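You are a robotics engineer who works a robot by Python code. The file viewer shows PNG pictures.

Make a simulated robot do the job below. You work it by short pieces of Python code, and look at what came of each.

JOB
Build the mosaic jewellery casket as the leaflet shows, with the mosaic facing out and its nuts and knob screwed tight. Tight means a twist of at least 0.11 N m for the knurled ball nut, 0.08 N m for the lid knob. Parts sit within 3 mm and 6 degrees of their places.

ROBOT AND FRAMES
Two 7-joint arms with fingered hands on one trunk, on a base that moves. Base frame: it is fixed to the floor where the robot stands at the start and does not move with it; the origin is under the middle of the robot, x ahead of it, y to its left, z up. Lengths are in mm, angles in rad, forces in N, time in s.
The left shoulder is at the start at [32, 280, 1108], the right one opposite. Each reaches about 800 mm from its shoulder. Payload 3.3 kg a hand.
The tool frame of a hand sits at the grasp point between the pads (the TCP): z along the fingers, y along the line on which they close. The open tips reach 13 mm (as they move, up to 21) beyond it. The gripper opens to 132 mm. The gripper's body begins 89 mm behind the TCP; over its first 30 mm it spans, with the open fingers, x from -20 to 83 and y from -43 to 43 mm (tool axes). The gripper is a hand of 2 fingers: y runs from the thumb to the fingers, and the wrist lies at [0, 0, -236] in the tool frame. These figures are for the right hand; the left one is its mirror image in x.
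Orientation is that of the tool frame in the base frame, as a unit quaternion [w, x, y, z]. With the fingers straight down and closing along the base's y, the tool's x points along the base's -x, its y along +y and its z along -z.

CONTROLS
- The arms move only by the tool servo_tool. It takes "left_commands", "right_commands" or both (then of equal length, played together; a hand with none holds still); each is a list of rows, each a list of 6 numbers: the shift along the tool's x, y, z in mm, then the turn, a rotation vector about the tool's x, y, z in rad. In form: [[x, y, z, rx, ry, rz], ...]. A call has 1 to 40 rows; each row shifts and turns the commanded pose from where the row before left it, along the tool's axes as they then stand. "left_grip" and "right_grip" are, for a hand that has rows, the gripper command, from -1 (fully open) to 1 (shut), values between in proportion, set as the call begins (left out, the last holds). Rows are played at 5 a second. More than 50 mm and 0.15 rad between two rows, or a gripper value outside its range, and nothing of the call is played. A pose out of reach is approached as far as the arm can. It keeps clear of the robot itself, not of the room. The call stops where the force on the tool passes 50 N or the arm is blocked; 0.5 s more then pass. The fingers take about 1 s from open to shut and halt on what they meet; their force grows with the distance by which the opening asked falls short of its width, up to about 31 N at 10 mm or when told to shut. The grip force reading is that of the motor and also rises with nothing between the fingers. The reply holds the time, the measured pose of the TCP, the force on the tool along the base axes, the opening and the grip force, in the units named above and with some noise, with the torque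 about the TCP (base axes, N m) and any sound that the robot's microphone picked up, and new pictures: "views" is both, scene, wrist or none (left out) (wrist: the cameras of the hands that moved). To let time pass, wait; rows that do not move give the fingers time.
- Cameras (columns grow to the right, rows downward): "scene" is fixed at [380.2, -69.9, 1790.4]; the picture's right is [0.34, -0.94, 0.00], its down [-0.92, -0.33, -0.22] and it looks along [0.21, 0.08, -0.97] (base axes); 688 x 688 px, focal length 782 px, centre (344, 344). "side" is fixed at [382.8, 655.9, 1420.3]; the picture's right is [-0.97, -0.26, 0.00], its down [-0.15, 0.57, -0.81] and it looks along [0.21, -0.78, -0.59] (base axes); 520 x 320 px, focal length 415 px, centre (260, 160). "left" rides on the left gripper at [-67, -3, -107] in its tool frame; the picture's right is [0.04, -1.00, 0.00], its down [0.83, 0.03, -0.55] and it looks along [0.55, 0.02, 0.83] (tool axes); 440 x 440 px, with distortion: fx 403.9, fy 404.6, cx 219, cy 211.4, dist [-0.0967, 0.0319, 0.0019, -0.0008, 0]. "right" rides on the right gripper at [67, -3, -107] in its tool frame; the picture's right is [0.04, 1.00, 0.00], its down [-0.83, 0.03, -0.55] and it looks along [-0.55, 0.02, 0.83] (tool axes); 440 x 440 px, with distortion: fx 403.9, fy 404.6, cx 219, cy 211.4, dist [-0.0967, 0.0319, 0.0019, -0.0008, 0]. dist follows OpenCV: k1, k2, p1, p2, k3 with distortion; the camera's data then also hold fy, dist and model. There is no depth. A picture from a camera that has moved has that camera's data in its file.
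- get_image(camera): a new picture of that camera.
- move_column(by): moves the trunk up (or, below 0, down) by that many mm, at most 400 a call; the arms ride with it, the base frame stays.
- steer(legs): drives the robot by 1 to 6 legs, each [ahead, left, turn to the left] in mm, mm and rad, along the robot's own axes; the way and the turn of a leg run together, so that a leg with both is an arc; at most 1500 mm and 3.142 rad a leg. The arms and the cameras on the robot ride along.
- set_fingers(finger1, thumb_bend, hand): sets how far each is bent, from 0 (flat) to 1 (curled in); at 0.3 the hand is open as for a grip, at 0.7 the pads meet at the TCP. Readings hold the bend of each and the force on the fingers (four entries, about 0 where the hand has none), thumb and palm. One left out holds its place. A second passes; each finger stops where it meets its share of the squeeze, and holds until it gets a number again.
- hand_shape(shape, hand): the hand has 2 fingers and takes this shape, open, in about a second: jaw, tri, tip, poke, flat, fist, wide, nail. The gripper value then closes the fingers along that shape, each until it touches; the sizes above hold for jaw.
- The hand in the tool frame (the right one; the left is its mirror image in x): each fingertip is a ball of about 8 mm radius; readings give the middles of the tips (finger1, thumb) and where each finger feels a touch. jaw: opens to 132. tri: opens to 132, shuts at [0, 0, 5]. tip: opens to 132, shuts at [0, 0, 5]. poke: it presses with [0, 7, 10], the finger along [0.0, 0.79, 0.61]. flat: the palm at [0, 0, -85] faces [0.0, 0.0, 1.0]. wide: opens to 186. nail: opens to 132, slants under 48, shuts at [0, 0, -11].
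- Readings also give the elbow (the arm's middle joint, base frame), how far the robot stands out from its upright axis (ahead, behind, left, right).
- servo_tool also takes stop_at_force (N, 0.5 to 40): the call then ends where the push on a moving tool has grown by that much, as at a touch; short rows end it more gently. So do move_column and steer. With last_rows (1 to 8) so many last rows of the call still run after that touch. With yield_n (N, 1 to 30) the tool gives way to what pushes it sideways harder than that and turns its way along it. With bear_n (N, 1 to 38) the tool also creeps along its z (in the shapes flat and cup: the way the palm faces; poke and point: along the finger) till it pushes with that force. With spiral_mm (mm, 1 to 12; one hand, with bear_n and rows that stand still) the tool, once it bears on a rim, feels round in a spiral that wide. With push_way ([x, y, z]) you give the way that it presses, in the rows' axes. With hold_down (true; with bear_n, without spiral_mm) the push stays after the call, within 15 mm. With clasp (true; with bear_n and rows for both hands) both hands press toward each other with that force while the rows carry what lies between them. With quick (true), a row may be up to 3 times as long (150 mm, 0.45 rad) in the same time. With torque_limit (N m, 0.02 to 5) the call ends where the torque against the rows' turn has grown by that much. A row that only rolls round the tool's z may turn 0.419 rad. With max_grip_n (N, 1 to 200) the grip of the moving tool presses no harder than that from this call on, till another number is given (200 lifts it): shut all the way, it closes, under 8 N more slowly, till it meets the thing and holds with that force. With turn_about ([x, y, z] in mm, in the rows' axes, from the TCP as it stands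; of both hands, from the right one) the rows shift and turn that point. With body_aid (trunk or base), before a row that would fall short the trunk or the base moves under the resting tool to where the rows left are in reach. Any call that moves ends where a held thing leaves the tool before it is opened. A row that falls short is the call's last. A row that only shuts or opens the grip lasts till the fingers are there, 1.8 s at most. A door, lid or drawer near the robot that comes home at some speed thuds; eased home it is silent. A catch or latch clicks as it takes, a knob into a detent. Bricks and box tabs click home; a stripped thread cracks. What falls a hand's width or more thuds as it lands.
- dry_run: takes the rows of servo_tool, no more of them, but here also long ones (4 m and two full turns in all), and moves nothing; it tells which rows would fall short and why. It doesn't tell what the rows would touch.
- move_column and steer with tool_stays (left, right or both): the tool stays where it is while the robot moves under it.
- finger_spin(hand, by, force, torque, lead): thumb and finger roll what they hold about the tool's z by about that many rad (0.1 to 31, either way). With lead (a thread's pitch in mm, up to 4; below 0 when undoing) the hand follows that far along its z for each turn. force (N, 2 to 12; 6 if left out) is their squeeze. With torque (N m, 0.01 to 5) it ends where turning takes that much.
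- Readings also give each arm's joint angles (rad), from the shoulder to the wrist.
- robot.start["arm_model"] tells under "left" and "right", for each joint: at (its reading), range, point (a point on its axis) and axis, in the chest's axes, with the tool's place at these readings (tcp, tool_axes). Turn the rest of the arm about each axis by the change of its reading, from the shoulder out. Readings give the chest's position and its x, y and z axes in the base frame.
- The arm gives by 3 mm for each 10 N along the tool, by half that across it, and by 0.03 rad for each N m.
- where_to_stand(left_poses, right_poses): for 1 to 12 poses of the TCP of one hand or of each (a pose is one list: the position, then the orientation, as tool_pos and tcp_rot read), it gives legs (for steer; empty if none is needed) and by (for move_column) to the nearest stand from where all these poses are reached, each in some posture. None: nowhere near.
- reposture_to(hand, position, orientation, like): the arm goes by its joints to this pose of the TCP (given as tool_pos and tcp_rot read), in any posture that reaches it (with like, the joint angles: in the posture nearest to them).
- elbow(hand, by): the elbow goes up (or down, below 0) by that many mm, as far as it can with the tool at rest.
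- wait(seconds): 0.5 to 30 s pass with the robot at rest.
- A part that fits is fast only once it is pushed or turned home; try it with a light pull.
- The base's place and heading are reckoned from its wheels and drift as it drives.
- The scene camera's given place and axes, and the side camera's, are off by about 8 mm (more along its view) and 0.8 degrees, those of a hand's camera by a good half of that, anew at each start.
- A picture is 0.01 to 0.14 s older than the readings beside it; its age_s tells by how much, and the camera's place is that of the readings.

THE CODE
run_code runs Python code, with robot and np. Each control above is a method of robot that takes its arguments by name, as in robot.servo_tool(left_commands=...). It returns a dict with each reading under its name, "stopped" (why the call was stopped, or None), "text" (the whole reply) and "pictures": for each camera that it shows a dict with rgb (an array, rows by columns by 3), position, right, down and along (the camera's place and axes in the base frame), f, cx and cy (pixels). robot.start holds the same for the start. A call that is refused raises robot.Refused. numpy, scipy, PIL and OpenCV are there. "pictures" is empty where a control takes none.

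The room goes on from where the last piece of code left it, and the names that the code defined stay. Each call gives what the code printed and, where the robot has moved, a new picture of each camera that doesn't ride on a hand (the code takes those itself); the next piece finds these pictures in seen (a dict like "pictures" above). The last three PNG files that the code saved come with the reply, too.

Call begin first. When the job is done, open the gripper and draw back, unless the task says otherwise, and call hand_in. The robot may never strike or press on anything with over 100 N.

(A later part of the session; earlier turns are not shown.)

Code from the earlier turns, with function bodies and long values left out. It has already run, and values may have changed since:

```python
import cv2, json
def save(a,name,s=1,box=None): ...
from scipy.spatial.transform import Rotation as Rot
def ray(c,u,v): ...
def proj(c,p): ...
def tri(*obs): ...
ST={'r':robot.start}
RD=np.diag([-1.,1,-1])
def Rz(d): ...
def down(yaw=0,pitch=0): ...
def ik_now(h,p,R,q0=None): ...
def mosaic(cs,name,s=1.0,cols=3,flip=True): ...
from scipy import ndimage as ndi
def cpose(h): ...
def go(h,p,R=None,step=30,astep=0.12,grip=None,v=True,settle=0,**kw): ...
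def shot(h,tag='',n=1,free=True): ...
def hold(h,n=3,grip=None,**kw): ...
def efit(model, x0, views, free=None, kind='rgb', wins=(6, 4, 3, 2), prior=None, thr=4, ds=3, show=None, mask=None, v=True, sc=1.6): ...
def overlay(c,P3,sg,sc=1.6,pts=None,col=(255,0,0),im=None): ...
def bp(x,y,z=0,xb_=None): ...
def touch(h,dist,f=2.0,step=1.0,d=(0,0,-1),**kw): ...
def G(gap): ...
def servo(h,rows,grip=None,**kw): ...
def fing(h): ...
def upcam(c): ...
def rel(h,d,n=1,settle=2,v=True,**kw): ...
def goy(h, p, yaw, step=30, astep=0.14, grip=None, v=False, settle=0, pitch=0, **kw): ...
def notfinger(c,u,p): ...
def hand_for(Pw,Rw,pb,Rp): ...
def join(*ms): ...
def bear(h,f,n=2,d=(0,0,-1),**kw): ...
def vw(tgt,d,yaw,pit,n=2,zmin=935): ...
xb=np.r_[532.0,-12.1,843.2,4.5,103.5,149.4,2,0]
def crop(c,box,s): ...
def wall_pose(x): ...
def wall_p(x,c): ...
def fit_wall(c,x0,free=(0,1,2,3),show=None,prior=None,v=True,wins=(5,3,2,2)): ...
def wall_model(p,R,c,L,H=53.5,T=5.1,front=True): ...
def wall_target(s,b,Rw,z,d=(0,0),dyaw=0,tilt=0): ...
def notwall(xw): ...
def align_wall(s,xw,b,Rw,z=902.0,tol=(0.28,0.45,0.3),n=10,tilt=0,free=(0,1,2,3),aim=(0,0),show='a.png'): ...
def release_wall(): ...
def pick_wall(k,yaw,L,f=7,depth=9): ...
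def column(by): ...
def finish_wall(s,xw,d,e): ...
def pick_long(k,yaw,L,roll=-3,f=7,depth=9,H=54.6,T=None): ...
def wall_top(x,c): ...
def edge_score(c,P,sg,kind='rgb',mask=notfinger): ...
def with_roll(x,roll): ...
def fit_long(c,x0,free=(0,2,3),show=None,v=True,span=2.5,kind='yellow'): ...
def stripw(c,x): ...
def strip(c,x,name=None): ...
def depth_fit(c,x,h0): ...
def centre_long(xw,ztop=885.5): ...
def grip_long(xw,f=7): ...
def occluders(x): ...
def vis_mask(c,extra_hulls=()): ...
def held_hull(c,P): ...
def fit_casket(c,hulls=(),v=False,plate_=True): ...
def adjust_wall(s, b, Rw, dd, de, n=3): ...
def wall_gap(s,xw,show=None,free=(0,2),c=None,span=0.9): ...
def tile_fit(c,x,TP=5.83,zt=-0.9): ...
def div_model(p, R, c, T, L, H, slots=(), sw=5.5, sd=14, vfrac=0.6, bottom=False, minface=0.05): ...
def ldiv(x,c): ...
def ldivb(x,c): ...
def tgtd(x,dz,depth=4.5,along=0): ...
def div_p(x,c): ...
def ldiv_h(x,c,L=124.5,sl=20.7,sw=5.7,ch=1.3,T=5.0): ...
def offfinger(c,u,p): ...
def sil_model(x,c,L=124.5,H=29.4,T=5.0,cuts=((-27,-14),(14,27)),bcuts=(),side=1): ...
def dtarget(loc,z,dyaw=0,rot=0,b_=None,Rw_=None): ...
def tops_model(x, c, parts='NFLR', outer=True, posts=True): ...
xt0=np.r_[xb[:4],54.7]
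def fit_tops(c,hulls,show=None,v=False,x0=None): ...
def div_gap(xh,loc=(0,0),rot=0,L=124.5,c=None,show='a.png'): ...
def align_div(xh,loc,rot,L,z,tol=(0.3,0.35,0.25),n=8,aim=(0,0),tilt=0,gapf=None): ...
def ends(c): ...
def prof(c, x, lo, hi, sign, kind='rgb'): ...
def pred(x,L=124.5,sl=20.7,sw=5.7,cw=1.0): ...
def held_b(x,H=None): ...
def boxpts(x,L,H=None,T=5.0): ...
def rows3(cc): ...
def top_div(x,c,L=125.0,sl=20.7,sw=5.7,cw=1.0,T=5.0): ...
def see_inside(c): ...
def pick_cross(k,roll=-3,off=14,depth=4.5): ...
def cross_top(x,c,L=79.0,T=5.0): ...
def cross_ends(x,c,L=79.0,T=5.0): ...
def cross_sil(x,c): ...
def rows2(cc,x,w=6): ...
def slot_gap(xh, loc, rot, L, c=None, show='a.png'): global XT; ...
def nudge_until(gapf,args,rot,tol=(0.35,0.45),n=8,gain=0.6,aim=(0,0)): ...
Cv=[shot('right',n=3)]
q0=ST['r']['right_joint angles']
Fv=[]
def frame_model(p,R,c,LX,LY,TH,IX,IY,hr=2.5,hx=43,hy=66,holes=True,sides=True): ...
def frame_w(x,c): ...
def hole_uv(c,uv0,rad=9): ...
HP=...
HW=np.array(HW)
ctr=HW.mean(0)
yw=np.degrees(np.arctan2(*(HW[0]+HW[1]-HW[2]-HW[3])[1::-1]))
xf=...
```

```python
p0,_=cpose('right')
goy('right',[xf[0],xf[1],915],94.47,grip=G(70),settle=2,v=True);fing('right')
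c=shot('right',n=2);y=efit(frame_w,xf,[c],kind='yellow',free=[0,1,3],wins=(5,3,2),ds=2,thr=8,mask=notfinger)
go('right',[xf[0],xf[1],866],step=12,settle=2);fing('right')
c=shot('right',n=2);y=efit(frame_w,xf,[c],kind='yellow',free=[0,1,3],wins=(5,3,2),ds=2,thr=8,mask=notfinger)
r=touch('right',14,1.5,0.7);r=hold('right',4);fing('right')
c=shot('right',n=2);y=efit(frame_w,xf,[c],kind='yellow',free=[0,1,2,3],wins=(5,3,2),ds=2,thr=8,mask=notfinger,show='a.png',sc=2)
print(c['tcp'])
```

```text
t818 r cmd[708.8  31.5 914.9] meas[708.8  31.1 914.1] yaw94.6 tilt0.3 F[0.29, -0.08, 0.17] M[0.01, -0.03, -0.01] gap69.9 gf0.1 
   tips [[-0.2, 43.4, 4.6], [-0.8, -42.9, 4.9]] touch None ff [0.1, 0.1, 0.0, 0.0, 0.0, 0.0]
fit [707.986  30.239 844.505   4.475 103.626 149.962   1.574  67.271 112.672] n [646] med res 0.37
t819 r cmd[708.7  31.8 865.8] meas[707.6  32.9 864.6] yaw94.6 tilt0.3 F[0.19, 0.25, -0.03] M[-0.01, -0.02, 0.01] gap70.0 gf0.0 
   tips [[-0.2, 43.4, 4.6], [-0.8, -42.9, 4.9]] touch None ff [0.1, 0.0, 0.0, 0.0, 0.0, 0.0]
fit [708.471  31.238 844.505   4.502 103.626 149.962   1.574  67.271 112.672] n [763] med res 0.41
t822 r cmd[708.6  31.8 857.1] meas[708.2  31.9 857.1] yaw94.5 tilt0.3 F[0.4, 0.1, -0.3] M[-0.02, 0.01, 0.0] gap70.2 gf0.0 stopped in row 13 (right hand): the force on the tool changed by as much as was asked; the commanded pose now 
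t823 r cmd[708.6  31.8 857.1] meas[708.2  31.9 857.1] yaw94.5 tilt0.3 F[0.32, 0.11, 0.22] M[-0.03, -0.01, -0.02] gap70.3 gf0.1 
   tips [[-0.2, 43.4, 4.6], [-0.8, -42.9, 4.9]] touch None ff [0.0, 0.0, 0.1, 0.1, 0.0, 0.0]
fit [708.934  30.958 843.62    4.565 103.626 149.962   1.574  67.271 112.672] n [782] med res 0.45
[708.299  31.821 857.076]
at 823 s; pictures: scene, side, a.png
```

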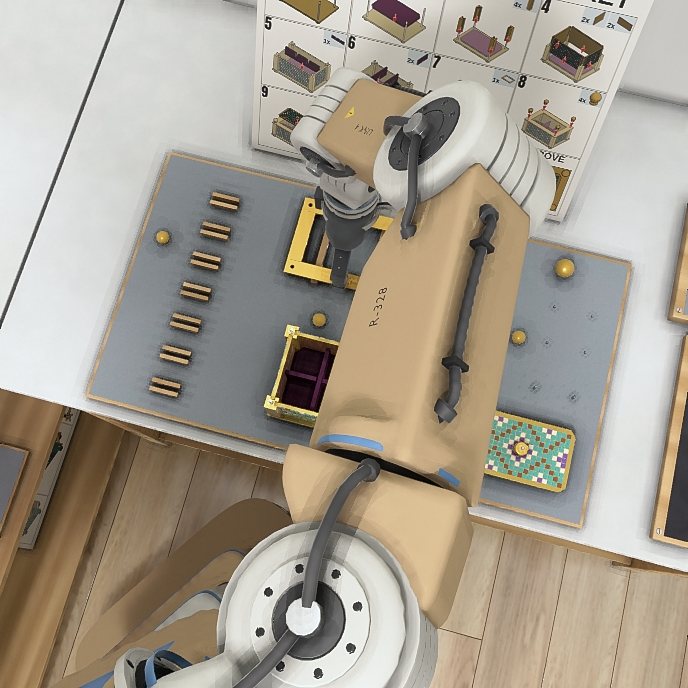

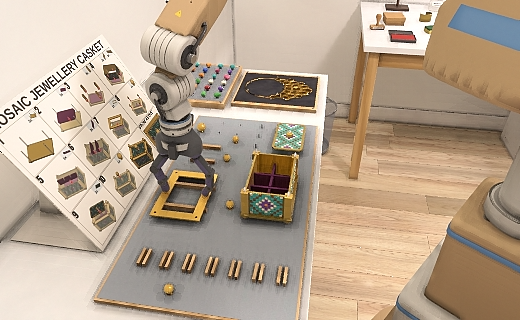

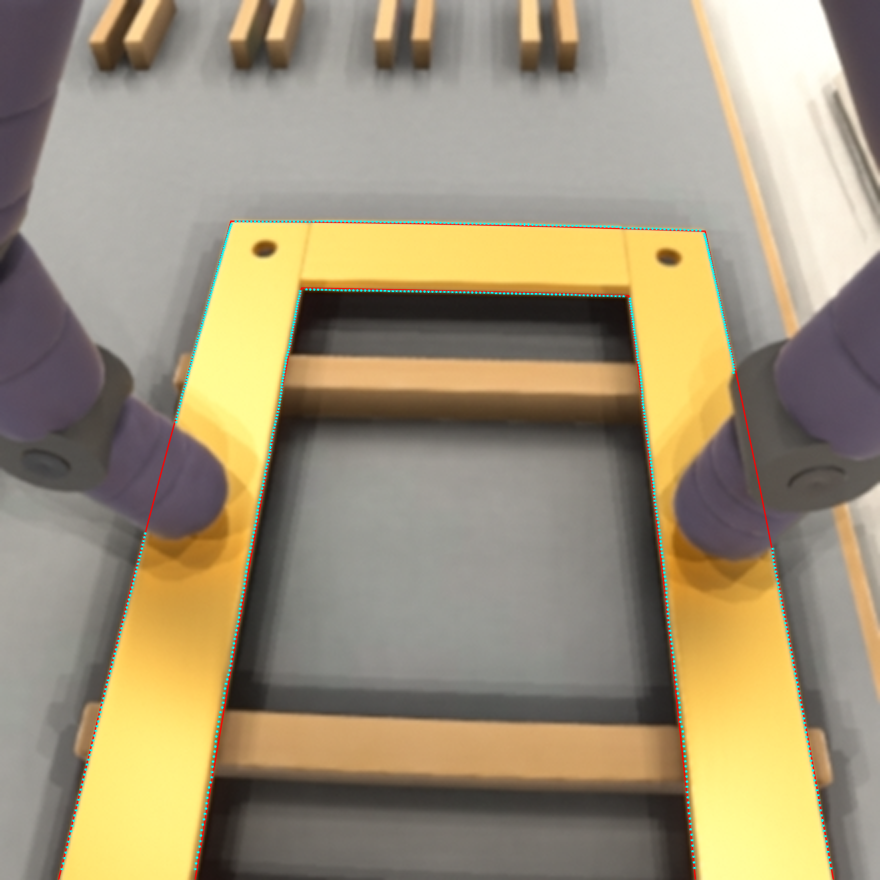

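```python
r=bear('right',1.5,8);r=hold('right',4);fing('right');c=shot('right',n=1,free=False);print(c['tcp'])
r=rel('right',[0,0,10],3,v=False)
r=hold('right',5,grip=G(116));fing('right')
```

```text
t825 r cmd[707.1  30.9 856.6] meas[707.1  30.9 856.6] yaw94.5 tilt0.3 F[0.22, 0.12, 1.89] M[0.05, 0.06, 0.03] gap70.9 gf0.2 
t826 r cmd[707.1  30.9 856.6] meas[707.1  30.9 856.6] yaw94.5 tilt0.3 F[-0.19, 0.17, 0.83] M[-0.01, 0.01, 0.01] gap70.9 gf0.1 
   tips [[0.6, 43.0, 5.0], [-0.8, -42.9, 4.9]] touch [[-1.0, 44.6, 15.3], None] ff [0.5, 0.0, 0.0, 0.0, 0.0, 0.0]
[707.114  30.955 856.652]
t829 r cmd[707.4  31.4 866.4] meas[707.7  31.9 866.2] yaw94.5 tilt0.3 F[-0.04, 0.03, 0.09] M[0.0, 0.01, -0.03] gap115.7 gf0.0 
   tips [[0.2, 66.0, 5.7], [0.5, -67.2, 5.3]] touch None ff [0.0, 0.0, 0.1, 0.0, 0.0, 0.0]
at 829 s; pictures: scene, side
```

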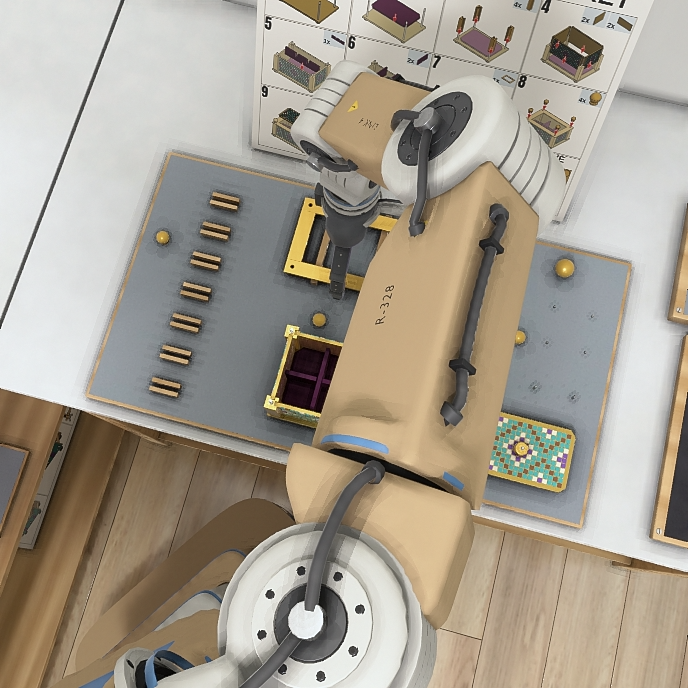

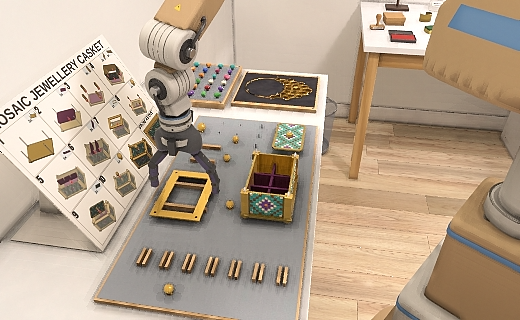

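```python
xf[:4]=[708.6,31.2,843.5,4.5];xf[6]=3.0
def pR6(x): return np.array(x[:3],float),Rot.from_euler('xyz',x[3:6],degrees=True).as_matrix()
FD=(103.8,150.0,3.0,67.3,112.7)
def frame_h(x,c):
    p,R=pR6(x);return frame_model(p,R@Rz(-90),c,*FD)
r=go('right',[xf[0],xf[1],847.0],down(94.5),step=4,settle=2,stop_at_force=3)
for i in range(5):
    c0=shot('right',n=2);u=upcam(c0)
    xh=efit(frame_h,[0,0,-3.5,0,0,0],[u],kind='yellow',free=[0,1,2,5],wins=(6,4,3,2),ds=2,thr=8,mask=notfinger,show='a.png',sc=2)
    err=xh[:3]-[0,0,-3.6]
    if abs(err[0])<0.7 and abs(err[1])<0.9 and abs(err[2])<0.55:break
    r=rel('right',c0['Rt']@RD@err*0.7,1,stop_at_force=3)
fing('right')
```

```text
t831 r cmd[708.6  31.1 847.2] meas[708.6  31.  847.5] yaw94.5 tilt0.2 F[0.1, -0.1, 0.45] M[-0.01, 0.01, 0.0] gap115.7 gf0.1 
fit [ 1.651  0.8   -4.474  0.     0.     0.003] n [615] med res 0.18
t831 r cmd[708.1  32.1 846.9] meas[708.4  31.9 847.6] yaw94.5 tilt0.2 F[0.0, -0.15, -0.07] M[0.02, 0.02, -0.02] gap115.7 gf0.1 
fit [ 0.746  0.185 -4.558  0.     0.     0.012] n [614] med res 0.19
t832 r cmd[708.   32.7 846.5] meas[708.2  33.  847.8] yaw94.5 tilt0.2 F[-0.02, 0.14, 0.13] M[0.03, -0.01, 0.0] gap115.7 gf0.1 
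fit [-0.358  0.531 -3.51   0.     0.     0.018] n [620] med res 0.17
   tips [[0.2, 66.0, 5.7], [0.5, -67.2, 5.3]] touch None ff [0.0, 0.1, 0.1, 0.0, 0.0, 0.1]
at 832 s; pictures: scene, side, a.png
```

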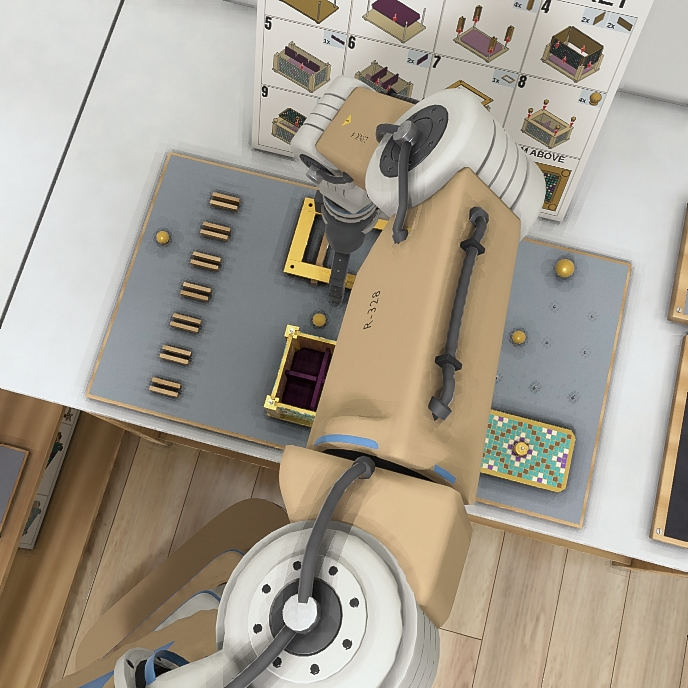

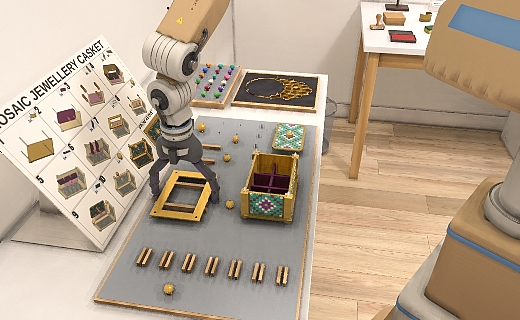

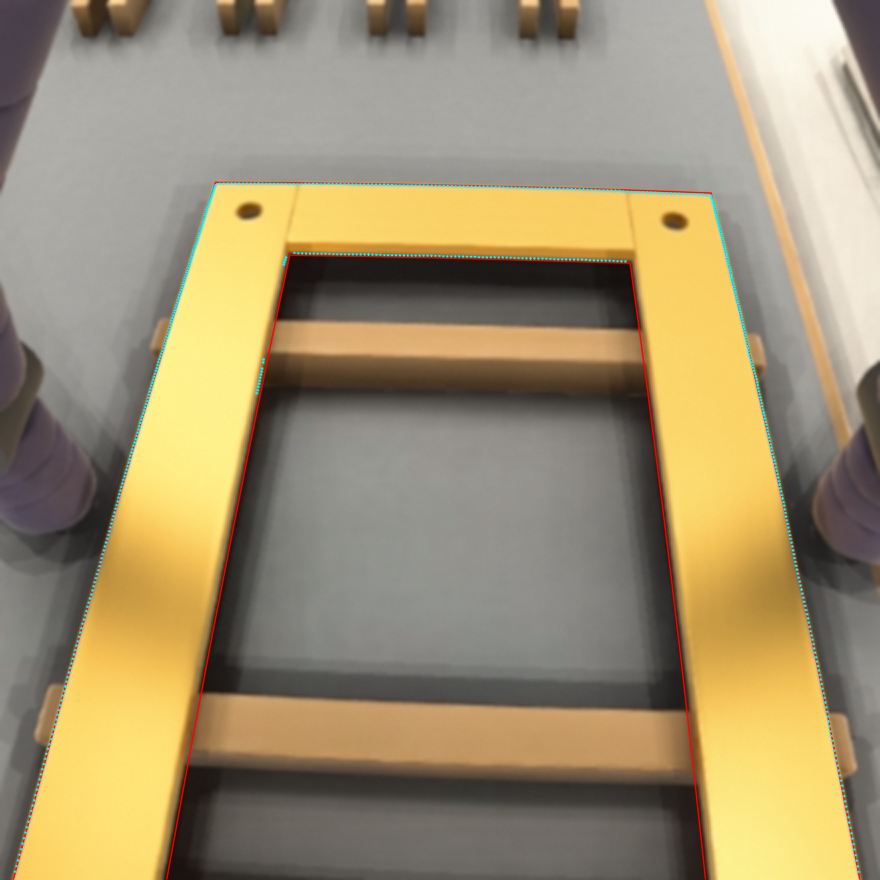

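```python
F0=np.array(servo('right',[[0]*6]*4)['right_mean force'])
r=hold('right',6,grip=1,max_grip_n=10);fing('right')
c1=shot('right',n=2)
FD=(103.8,150.0,3.0,68.3,112.7)
x1=efit(frame_h,xh,[upcam(c1)],kind='yellow',wins=(6,4,3,2),ds=2,thr=8,mask=notfinger,prior=[2,2,2,2,2,2])
r=rel('right',[0,0,12],6,settle=5);fing('right')
c3=shot('right',n=2)
x3=efit(frame_h,x1,[upcam(c3)],kind='yellow',wins=(8,5,3,2),ds=2,thr=8,mask=notfinger,prior=[2,2,2,2,2,2],show='a.png',sc=2)
print(F0)
```

```text
t835 r cmd[708.   32.7 846.5] meas[708.2  33.  847.8] yaw94.5 tilt0.2 F[-0.13, 0.01, -0.26] M[-0.03, -0.04, -0.01] gap99.2 gf9.4 
   tips [[-0.5, 57.1, 5.3], [0.0, -57.9, 4.8]] touch [[-0.7, 52.0, 5.7], [-0.2, -52.4, 3.5]] ff [9.1, 0.0, 0.1, 0.0, 8.6, 0.0]
fit [-0.257  0.227 -3.36   0.113  0.224 -0.02 ] n [886] med res 0.50
t837 r cmd[707.8  32.8 858. ] meas[707.3  33.1 855.7] yaw94.5 tilt0.2 F[-0.02, -0.08, -1.84] M[0.0, -0.02, 0.01] gap99.1 gf10.1 
   tips [[0.4, 57.7, 5.3], [0.0, -57.9, 4.8]] touch [[-0.1, 50.8, 5.7], [0.0, -52.8, 4.7]] ff [8.7, 0.0, 0.0, 0.0, 8.8, 0.0]
fit [-0.232  0.081 -3.971  0.216 -2.051 -0.006] n [892] med res 0.38
[ 0.08 -0.12  0.03]
at 837 s; pictures: scene, side, a.png
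```

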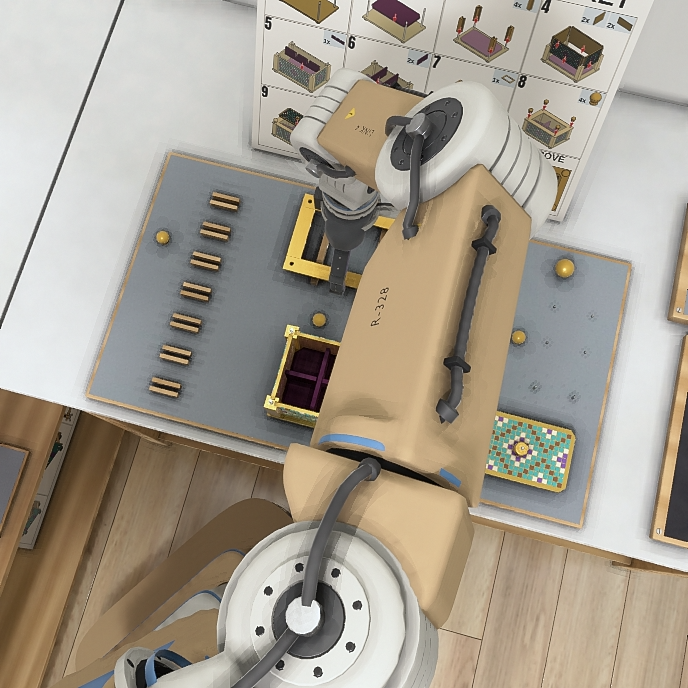

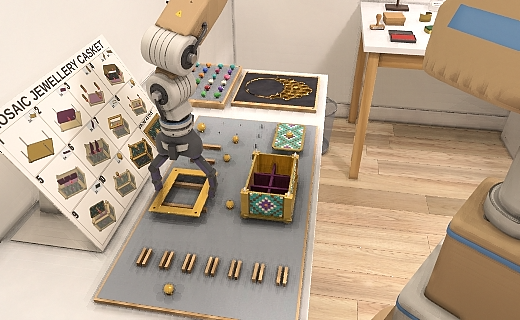

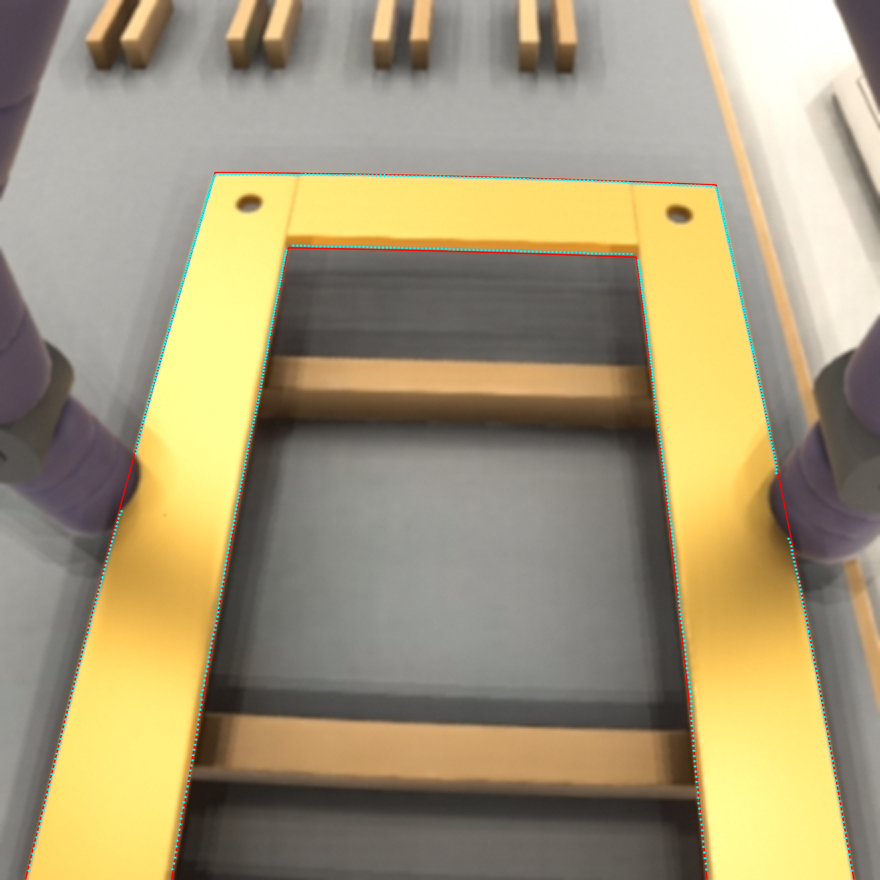

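```python
def fit_frame(c,x0,v=True,show=None,wins=(8,5,3,2),free=None):
    return efit(frame_h,x0,[upcam(c)],kind='yellow',wins=wins,ds=2,thr=8,mask=notfinger,prior=[2]*(6 if free is None else len(free)),free=free,show=show,sc=2,v=v)
for i in range(3):
    hold('right',8);x3=fit_frame(shot('right',n=2),x3)
```

```text
t839 r cmd[707.8  32.8 858. ] meas[707.3  33.1 855.7] yaw94.5 tilt0.2 F[-0.13, -0.01, -1.96] M[-0.03, 0.01, 0.02] gap99.1 gf10.2 
fit [-0.231  0.081 -3.983  0.216 -1.959 -0.008] n [892] med res 0.39
t841 r cmd[707.8  32.8 858. ] meas[707.3  33.1 855.7] yaw94.5 tilt0.2 F[0.08, -0.21, -2.02] M[0.01, -0.01, 0.02] gap99.1 gf9.3 
fit [-0.224  0.081 -3.994  0.212 -1.97  -0.009] n [892] med res 0.40
t842 r cmd[707.8  32.8 858. ] meas[707.3  33.1 855.7] yaw94.5 tilt0.2 F[0.09, -0.01, -1.86] M[0.0, -0.01, -0.02] gap99.1 gf9.7 
fit [-0.228  0.077 -3.986  0.217 -1.983 -0.008] n [892] med res 0.39
at 843 s; pictures: scene, side
```

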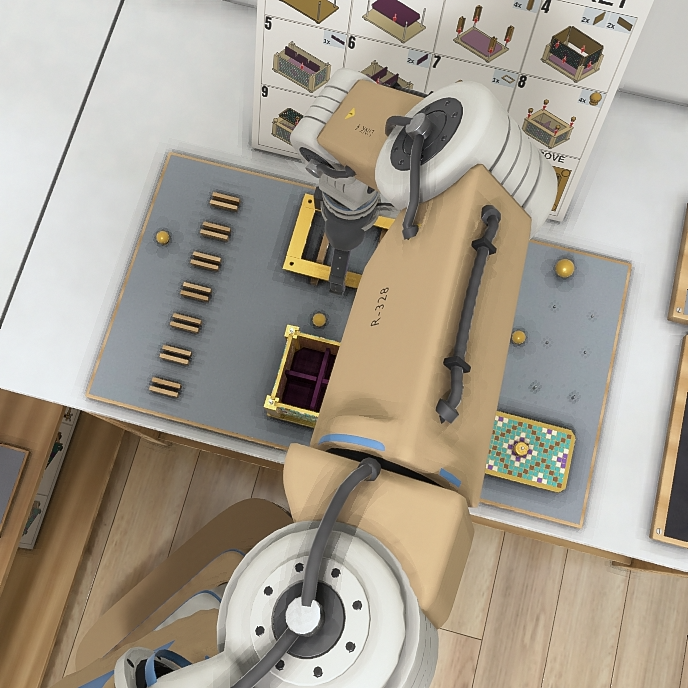

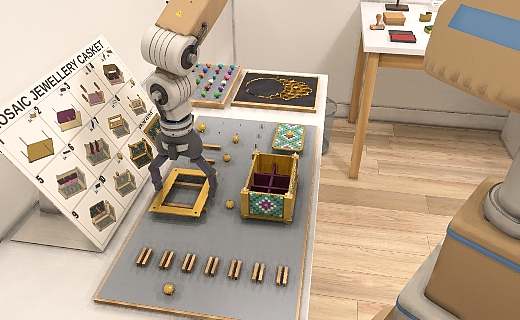

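```python
def grid_model(x,g,c):
    # x: casket pose; g: long x, long yaw, cross ys, cross yaws, top height
    P=[];sg=[]
    def add(a_,b_):
        P.append(bp(*a_,g[6],x));P.append(bp(*b_,g[6],x));sg.append((len(P)-2,len(P)-1))
    for s in(-2.5,2.5):
        for y0,y1 in((-58,-26),(-15,15),(26,58)): add((g[0]+s-y0*np.radians(g[1]),y0),(g[0]+s-y1*np.radians(g[1]),y1))
        for k in(0,1):
            for x0,x1 in((-36,-5),(5,36)): add((x0,g[2+k]+s+x0*np.radians(g[4+k])),(x1,g[2+k]+s+x1*np.radians(g[4+k])))
    return np.array(P),sg
XTs={}
for cc in Cv:
    XTs[cc['i']]=efit(lambda x,c:tops_model(x,c,outer=False),xt0,[cc],free=[0,1,2,3],wins=(5,3,2,2),ds=1.5,mask=notfinger,prior=[2,2,2,0.3])
ins={cc['i']:see_inside(cc) for cc in Cv}
GG=efit(lambda g,c:grid_model(XTs[c['i']],g,c),[0,0,21.4,-20,0,0,35.3],Cv,wins=(5,3,2,2),ds=1.5,thr=1.5,mask=lambda c,u,p:ins[c['i']](c,u,p),show='b.png',sc=1.6)
# holes in the hand
u=upcam(c3);p_,R_=pR6(x3)
for s in(1,-1):
    w=p_+R_@[66,43*s,0];uv,rr=hole_uv(c3,proj(u,w),9);dirv=ray(u,*uv);dirv=dirv[1] if isinstance(dirv,tuple) else dirv
    t=((p_-u['position'])@R_[:,2])/(dirv@R_[:,2]);print('hole',R_.T@(u['position']+t*dirv-p_),rr)
r=rel('right',[0,0,92],6,v=False)
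def ftarget(x3,z,dd=(0,0),dyaw=0):
    p_,R_=pR6(x3);return hand_for(bp(dd[0],dd[1],z-xb[2]),Rz(xb[3]+90+dyaw),p_,R_)
r=go('right',*ftarget(x3,942),step=14,settle=3)
c=shot('right',n=3);x3=fit_frame(c,x3,show='a.png')
```

```text
fit [531.855 -13.139 844.098   4.592  54.7  ] n [473] med res 0.42
fit [531.63  -12.472 843.658   4.766  54.7  ] n [708] med res 0.33
fit [532.071 -13.293 844.397   4.698  54.7  ] n [721] med res 0.20
fit [  0.275   0.466  21.69  -19.947   0.019  -0.296  34.122] n [633, 469, 471] med res 0.11
hole [65.704 43.043 -0.   ] 5.5949173
hole [ 65.792 -43.115  -0.   ] 5.6734767
t848 r cmd[531.9 -12.3 946. ] meas[530.4 -12.4 946. ] yaw94.5 tilt1.7 F[0.12, 0.28, -1.93] M[-0.02, -0.01, -0.04] gap99.1 gf9.5 
fit [-0.507  0.178 -4.487 -0.11  -4.58  -0.034] n [775] med res 0.43
at 848 s; pictures: scene, side, b.png, a.png
```

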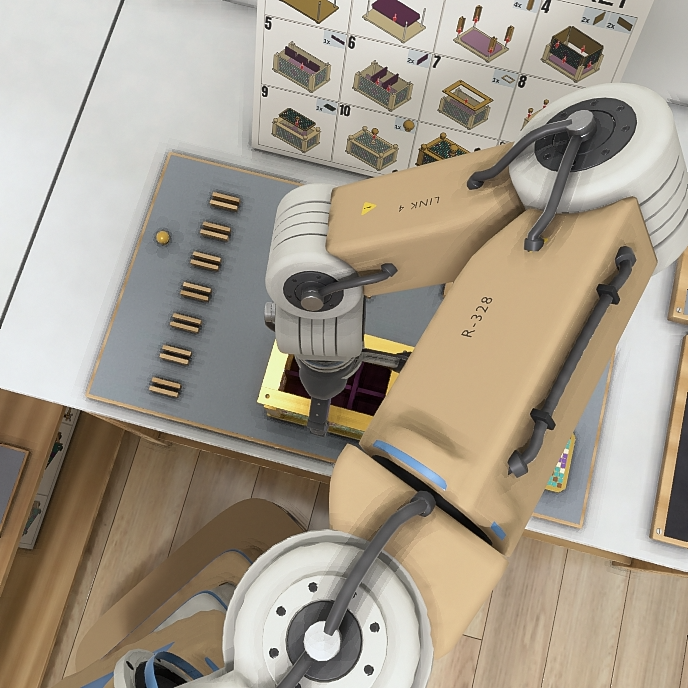

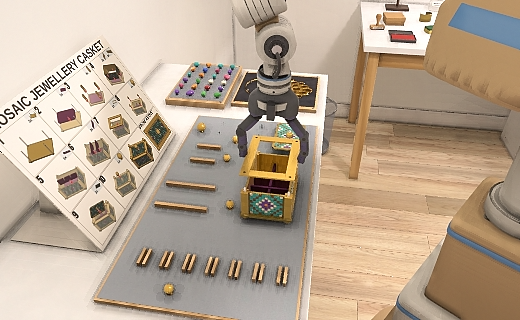

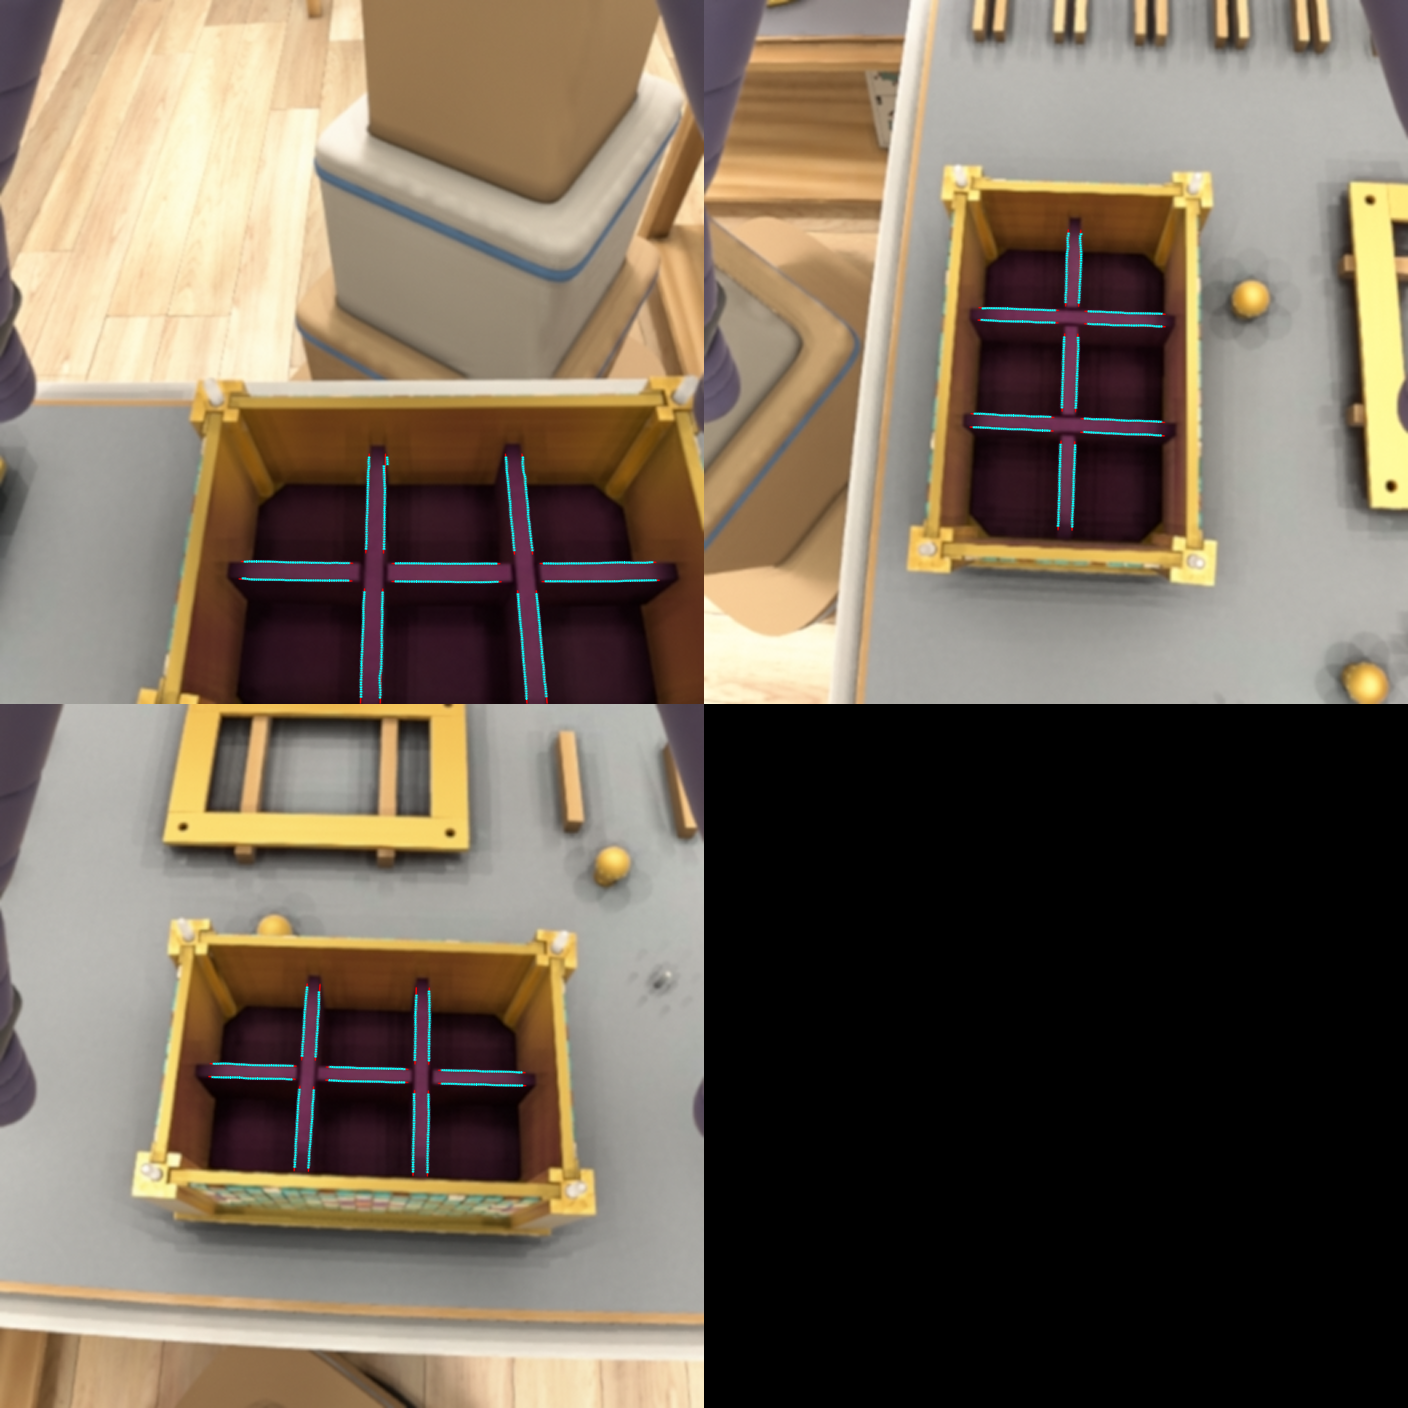

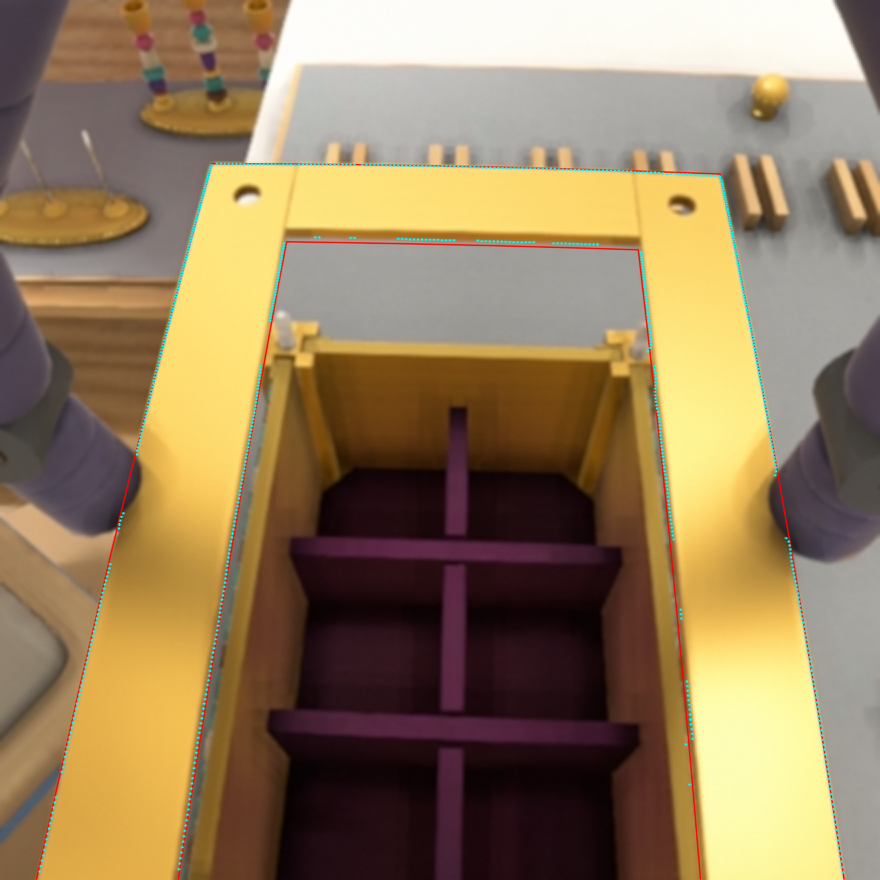

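```python
def frame_out(x,c):
    P,sg=frame_h(x,c);return P,sg[:4]
X3=np.array([-0.23,0.08,-3.98,0.21,-4.2,0.0])
def fit_frame2(c,x0,v=False,free=(1,4,5)):
    x=np.array(x0,float);u=upcam(c);best=[]
    for dp in np.arange(-10,10.1,0.5):
        y=x.copy();y[4]+=dp;P,sg=frame_out(y,u);best.append((edge_score(u,P,[sg[i] for i in range(4)],kind='yellow'),dp))
    x[4]+=max(best)[1]
    return efit(frame_out,x,[u],kind='yellow',wins=(4,3,2),ds=2,thr=8,mask=notfinger,prior=[2]*len(free),free=list(free),v=v)
def thru(c,x3,m=4):
    u=upcam(c);p_,R_=pR6(x3);a,b_=FD[4]/2,FD[3]/2;t=np.linspace(0,1,15)[:,None]
    co=np.array([(a,b_,-3),(-a,b_,0),(-a,-b_,0),(a,-b_,-3)],float);co[:,2]=[-3,-3,-3,-3]
    Q=np.vstack([co[i]+t*(co[(i+1)%4]-co[i]) for i in range(4)])@R_.T+p_
    hl=cv2.convexHull(proj(u,Q).astype(np.float32))
    return lambda c_,uv,p: cv2.pointPolygonTest(hl,(float(uv[0]),float(uv[1])),True)>m
def frame_gap(x3,c=None,show='a.png',use='both',x0=None,zfree=False):
    c=c or shot('right',n=3);x3=fit_frame2(c,x3);mk=thru(c,x3);x0=np.r_[531.8,-12.8,844.0,4.65,54.7] if x0 is None else x0
    ms={'walls':lambda x,c:tops_model(x,c,outer=False),'grid':lambda x,c:grid_model(x,GG,c),'both':lambda x,c:join(tops_model(x,c,outer=False),grid_model(x,GG,c))}
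    fr=[0,1,2,3] if zfree else [0,1,3]
    xt=efit(ms[use],x0,[c],free=fr,wins=(6,4,2,2),ds=1.5,thr=1.5,mask=mk,prior=[2]*len(fr),v=False)
    p_,R_=pR6(x3);Ru=c['Rt']@RD;pw=c['tcp']+Ru@p_;Rc=Rz(xt[3]);d=Rc.T@(pw-bp(0,0,0,xt));d[2]+=xb[2]
    e=Rot.from_matrix(Rc.T@Ru@R_@Rz(-90)).as_euler('xyz',degrees=True)
    print(use,'pitch in hand %.2f'%x3[4],'casket',xt[:4],'frame rel',d,'angles',e)
    if show:
        im=overlay(c,*ms[use](xt,c),sc=2.2,col=(0,255,0));save(overlay(upcam(c),*frame_out(x3,upcam(c)),sc=2.2,im=im),show)
    return x3,d,e,xt
x3=fit_frame2(c,X3,v=True);fit_frame2(c,x3,v=True,free=range(6))
for use in('walls','grid','both'):
    for zf in(False,True): frame_gap(x3,c,use=use,zfree=zf)
u=upcam(c);p_,R_=pR6(x3)
for s in(1,-1):
    w=p_+R_@[66,43*s,0];print(proj(u,w),hole_uv(c,proj(u,w),9))
```

```text
fit [-0.23   0.289 -3.98   0.21  -3.925 -0.285] n [409] med res 0.18
fit [-0.615  0.037 -4.694  0.127 -4.701  0.03 ] n [483] med res 0.10
walls pitch in hand -3.92 casket [531.45  -13.371 844.      4.598] frame rel [ -0.766   0.669 941.38 ] angles [ 2.205 -0.012 -0.375]
walls pitch in hand -3.92 casket [531.483 -13.809 844.546   4.616] frame rel [ -0.763   1.108 940.834] angles [ 2.205 -0.012 -0.394]
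grid pitch in hand -3.92 casket [531.437 -12.975 844.      4.647] frame rel [ -0.784   0.273 941.38 ] angles [ 2.205 -0.012 -0.424]
grid pitch in hand -3.92 casket [531.415 -12.71  843.178   4.651] frame rel [ -0.784   0.008 942.202] angles [ 2.205 -0.012 -0.428]
both pitch in hand -3.92 casket [531.434 -13.026 844.      4.628] frame rel [ -0.777   0.323 941.38 ] angles [ 2.205 -0.012 -0.405]
both pitch in hand -3.92 casket [531.436 -13.062 844.093   4.626] frame rel [ -0.776   0.36  941.286] angles [ 2.205 -0.012 -0.403]
[315.424 342.9  ] (array([316.344, 343.542]), np.float32(4.728549))
[ 98.498 336.735] (array([ 97.974, 337.287]), np.float32(5.579576))
at 848 s; pictures: a.png
```

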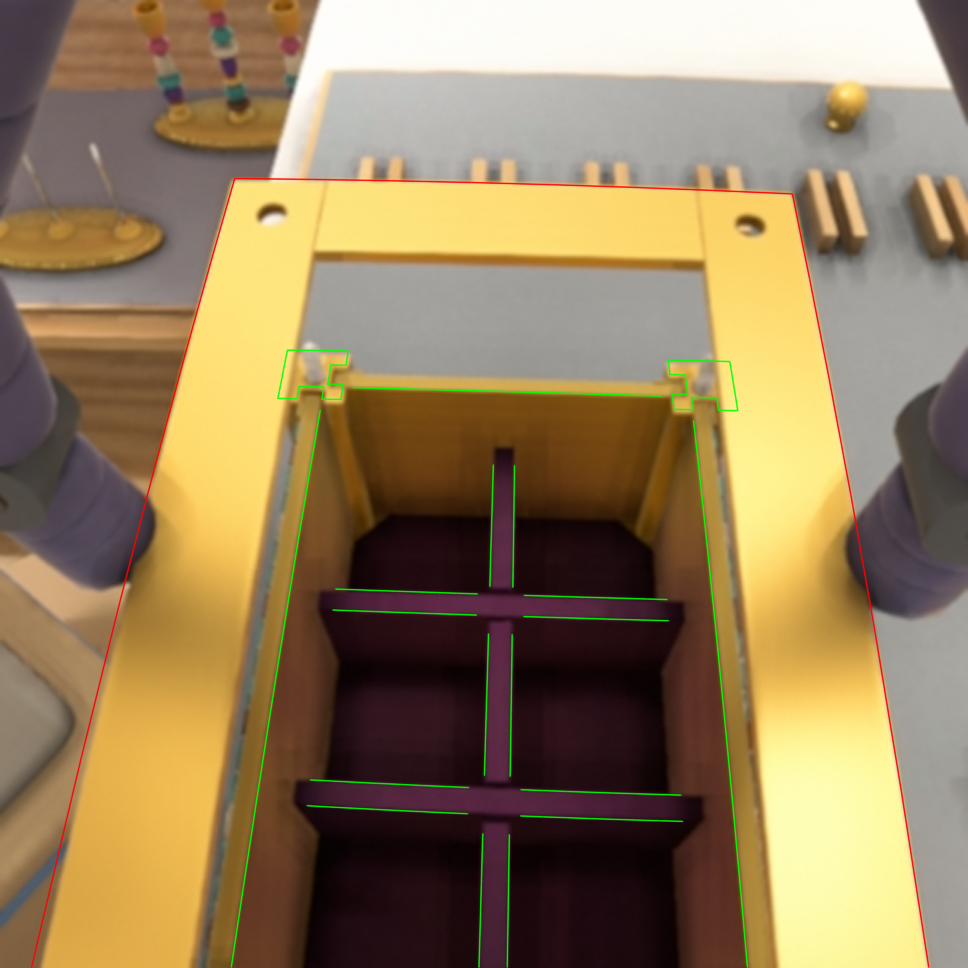

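```python
def fit_frame2(c,x0,v=False):
    x=np.array(x0,float);u=upcam(c);best=[]
    for dp in np.arange(-10,10.1,0.5):
        y=x.copy();y[4]+=dp;P,sg=frame_out(y,u);best.append((edge_score(u,P,[sg[i] for i in range(4)],kind='yellow'),dp))
    x[4]+=max(best)[1]
    return efit(frame_out,x,[u],kind='yellow',wins=(4,3,2,2),ds=2,thr=8,mask=notfinger,prior=[1,2,1,1,2,2],v=v)
x3=np.array([-0.6,0.04,-4.69,0.13,-4.7,0.03])
x3,d,e,xt=frame_gap(x3,c,show=None)
Rc=Rz(4.6)
r=rel('right',Rc@[-d[0],-d[1],919-d[2]],7,stop_at_force=3)
for i in range(9):
    x3,d,e,xt=frame_gap(x3,use='grid');print('   ',x3)
    if abs(d[0])<0.35 and abs(d[1])<0.35 and abs(e[2])<0.25:break
    pc,Rcmd=cpose('right');k=0.65
    r=go('right',pc+Rc@[-d[0]*k,-d[1]*k,(919-d[2])*0.5+0.3*(-1)**i],Rz(-e[2]*0.7)@Rcmd,step=3,settle=2,stop_at_force=3,v=False)
    if r['stopped']:break
```

```text
both pitch in hand -4.70 casket [531.434 -13.026 844.      4.628] frame rel [ -0.524  -0.083 940.678] angles [ 2.983 -0.086 -0.092]
t850 r cmd[532.4 -12.3 924.2] meas[532.6 -13.1 923.4] yaw94.5 tilt2.3 F[0.15, 0.07, -1.91] M[0.01, 0.0, 0.02] gap99.1 gf10.2 
grid pitch in hand -4.87 casket [531.491 -12.939 844.      4.734] frame rel [  1.101  -0.695 918.335] angles [ 2.689 -0.102 -0.069]
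    [-0.541 -0.017 -4.751  0.153 -4.868  0.095]
grid pitch in hand -4.77 casket [531.558 -12.482 844.      4.671] frame rel [  1.093  -0.025 918.749] angles [ 2.546 -0.194 -0.115]
    [-0.486 -0.017 -4.773  0.142 -4.766  0.084]
grid pitch in hand -4.70 casket [531.398 -12.502 844.      4.667] frame rel [  1.029   0.043 918.635] angles [ 2.489 -0.206 -0.111]
    [-0.446 -0.01  -4.802  0.132 -4.696  0.074]
grid pitch in hand -4.83 casket [530.823 -12.54  844.      4.702] frame rel [  0.546  -0.34  919.66 ] angles [ 2.669 -0.136 -0.102]
    [-0.517 -0.014 -4.78   0.148 -4.832  0.093]
grid pitch in hand -4.75 casket [531.606 -12.836 844.      4.667] frame rel [ -1.138   0.385 919.158] angles [ 2.54  -0.069 -0.031]
    [-0.596  0.004 -4.683  0.152 -4.75   0.097]
grid pitch in hand -4.85 casket [532.05  -12.301 844.      4.55 ] frame rel [ -1.178  -1.123 919.614] angles [ 2.613 -0.164 -0.067]
    [-0.579  0.006 -4.72   0.147 -4.851  0.09 ]
grid pitch in hand -4.90 casket [531.598 -12.495 844.      4.665] frame rel [ -0.089   0.409 918.344] angles [ 2.637 -0.056  0.406]
    [-0.534 -0.009 -4.784  0.139 -4.898  0.092]
grid pitch in hand -4.90 casket [531.086 -12.678 844.      4.634] frame rel [ -0.201   0.212 919.415] angles [ 2.897 -0.491 -0.075]
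    [-0.525 -0.009 -4.809  0.149 -4.9    0.087]
at 855 s; pictures: scene, side, a.png
```

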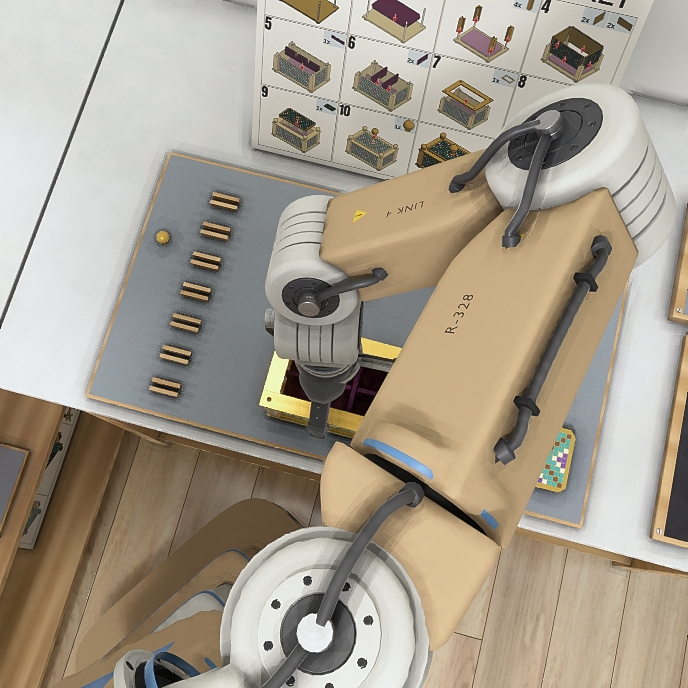

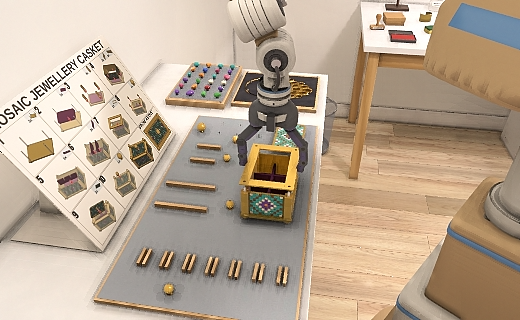

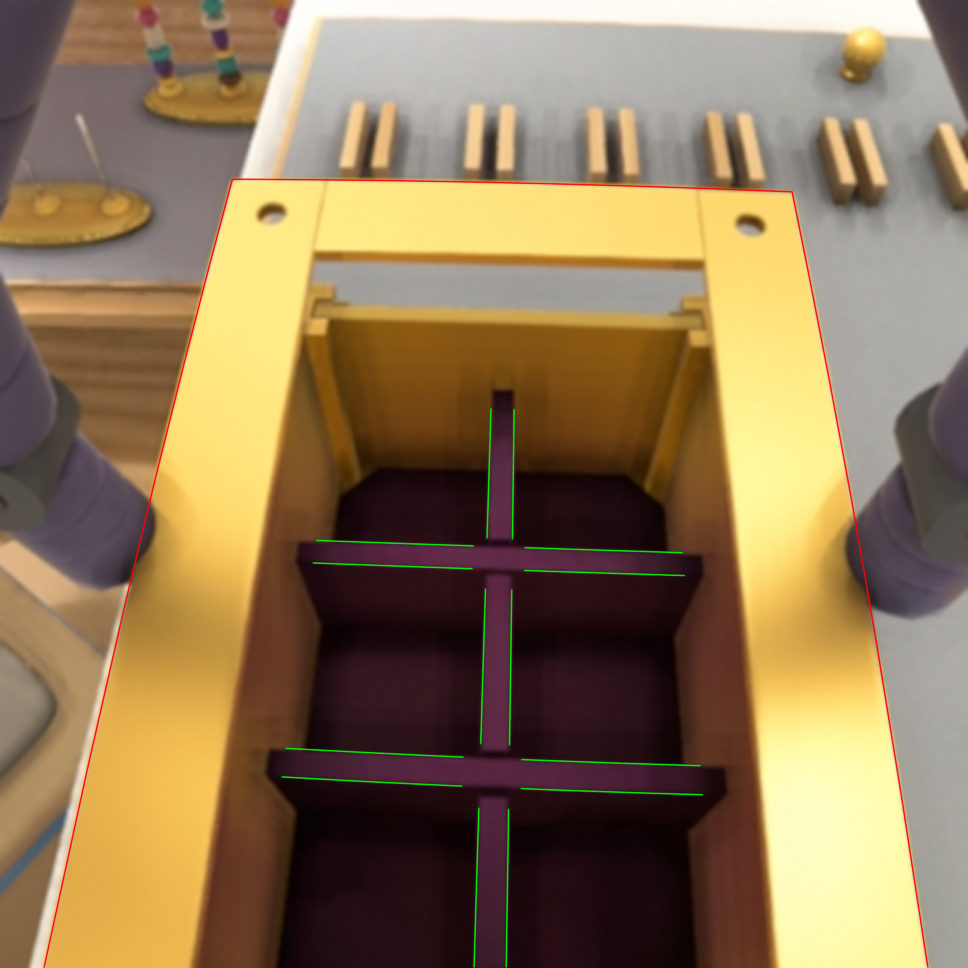

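```python
r=bear('right',1.5,14);fing('right');r=hold('right',3)
x3,d,e,xt=frame_gap(x3,use='grid');print('   ',x3)
```

```text
t858 r cmd[531.7 -11.3 918.6] meas[531.7 -11.3 918.6] yaw94.6 tilt2.2 F[-0.03, 0.04, -2.01] M[0.0, 0.02, 0.0] gap99.1 gf9.7 
   tips [[0.4, 57.7, 5.3], [0.0, -57.9, 4.8]] touch [[-0.4, 50.7, 6.2], [-0.7, -52.9, 5.6]] ff [8.8, 0.0, 0.0, 0.1, 9.0, 0.1]
t859 r cmd[531.7 -11.3 918.6] meas[531.7 -11.3 918.6] yaw94.4 tilt2.2 F[0.01, 0.36, -1.84] M[0.0, -0.03, 0.02] gap99.1 gf9.8 
grid pitch in hand -5.31 casket [531.54  -12.389 844.      4.543] frame rel [  0.434   0.554 913.303] angles [ 3.307 -0.488 -0.123]
    [-0.387 -0.012 -4.854  0.097 -5.314  0.049]
at 859 s; pictures: scene, side, a.png
```

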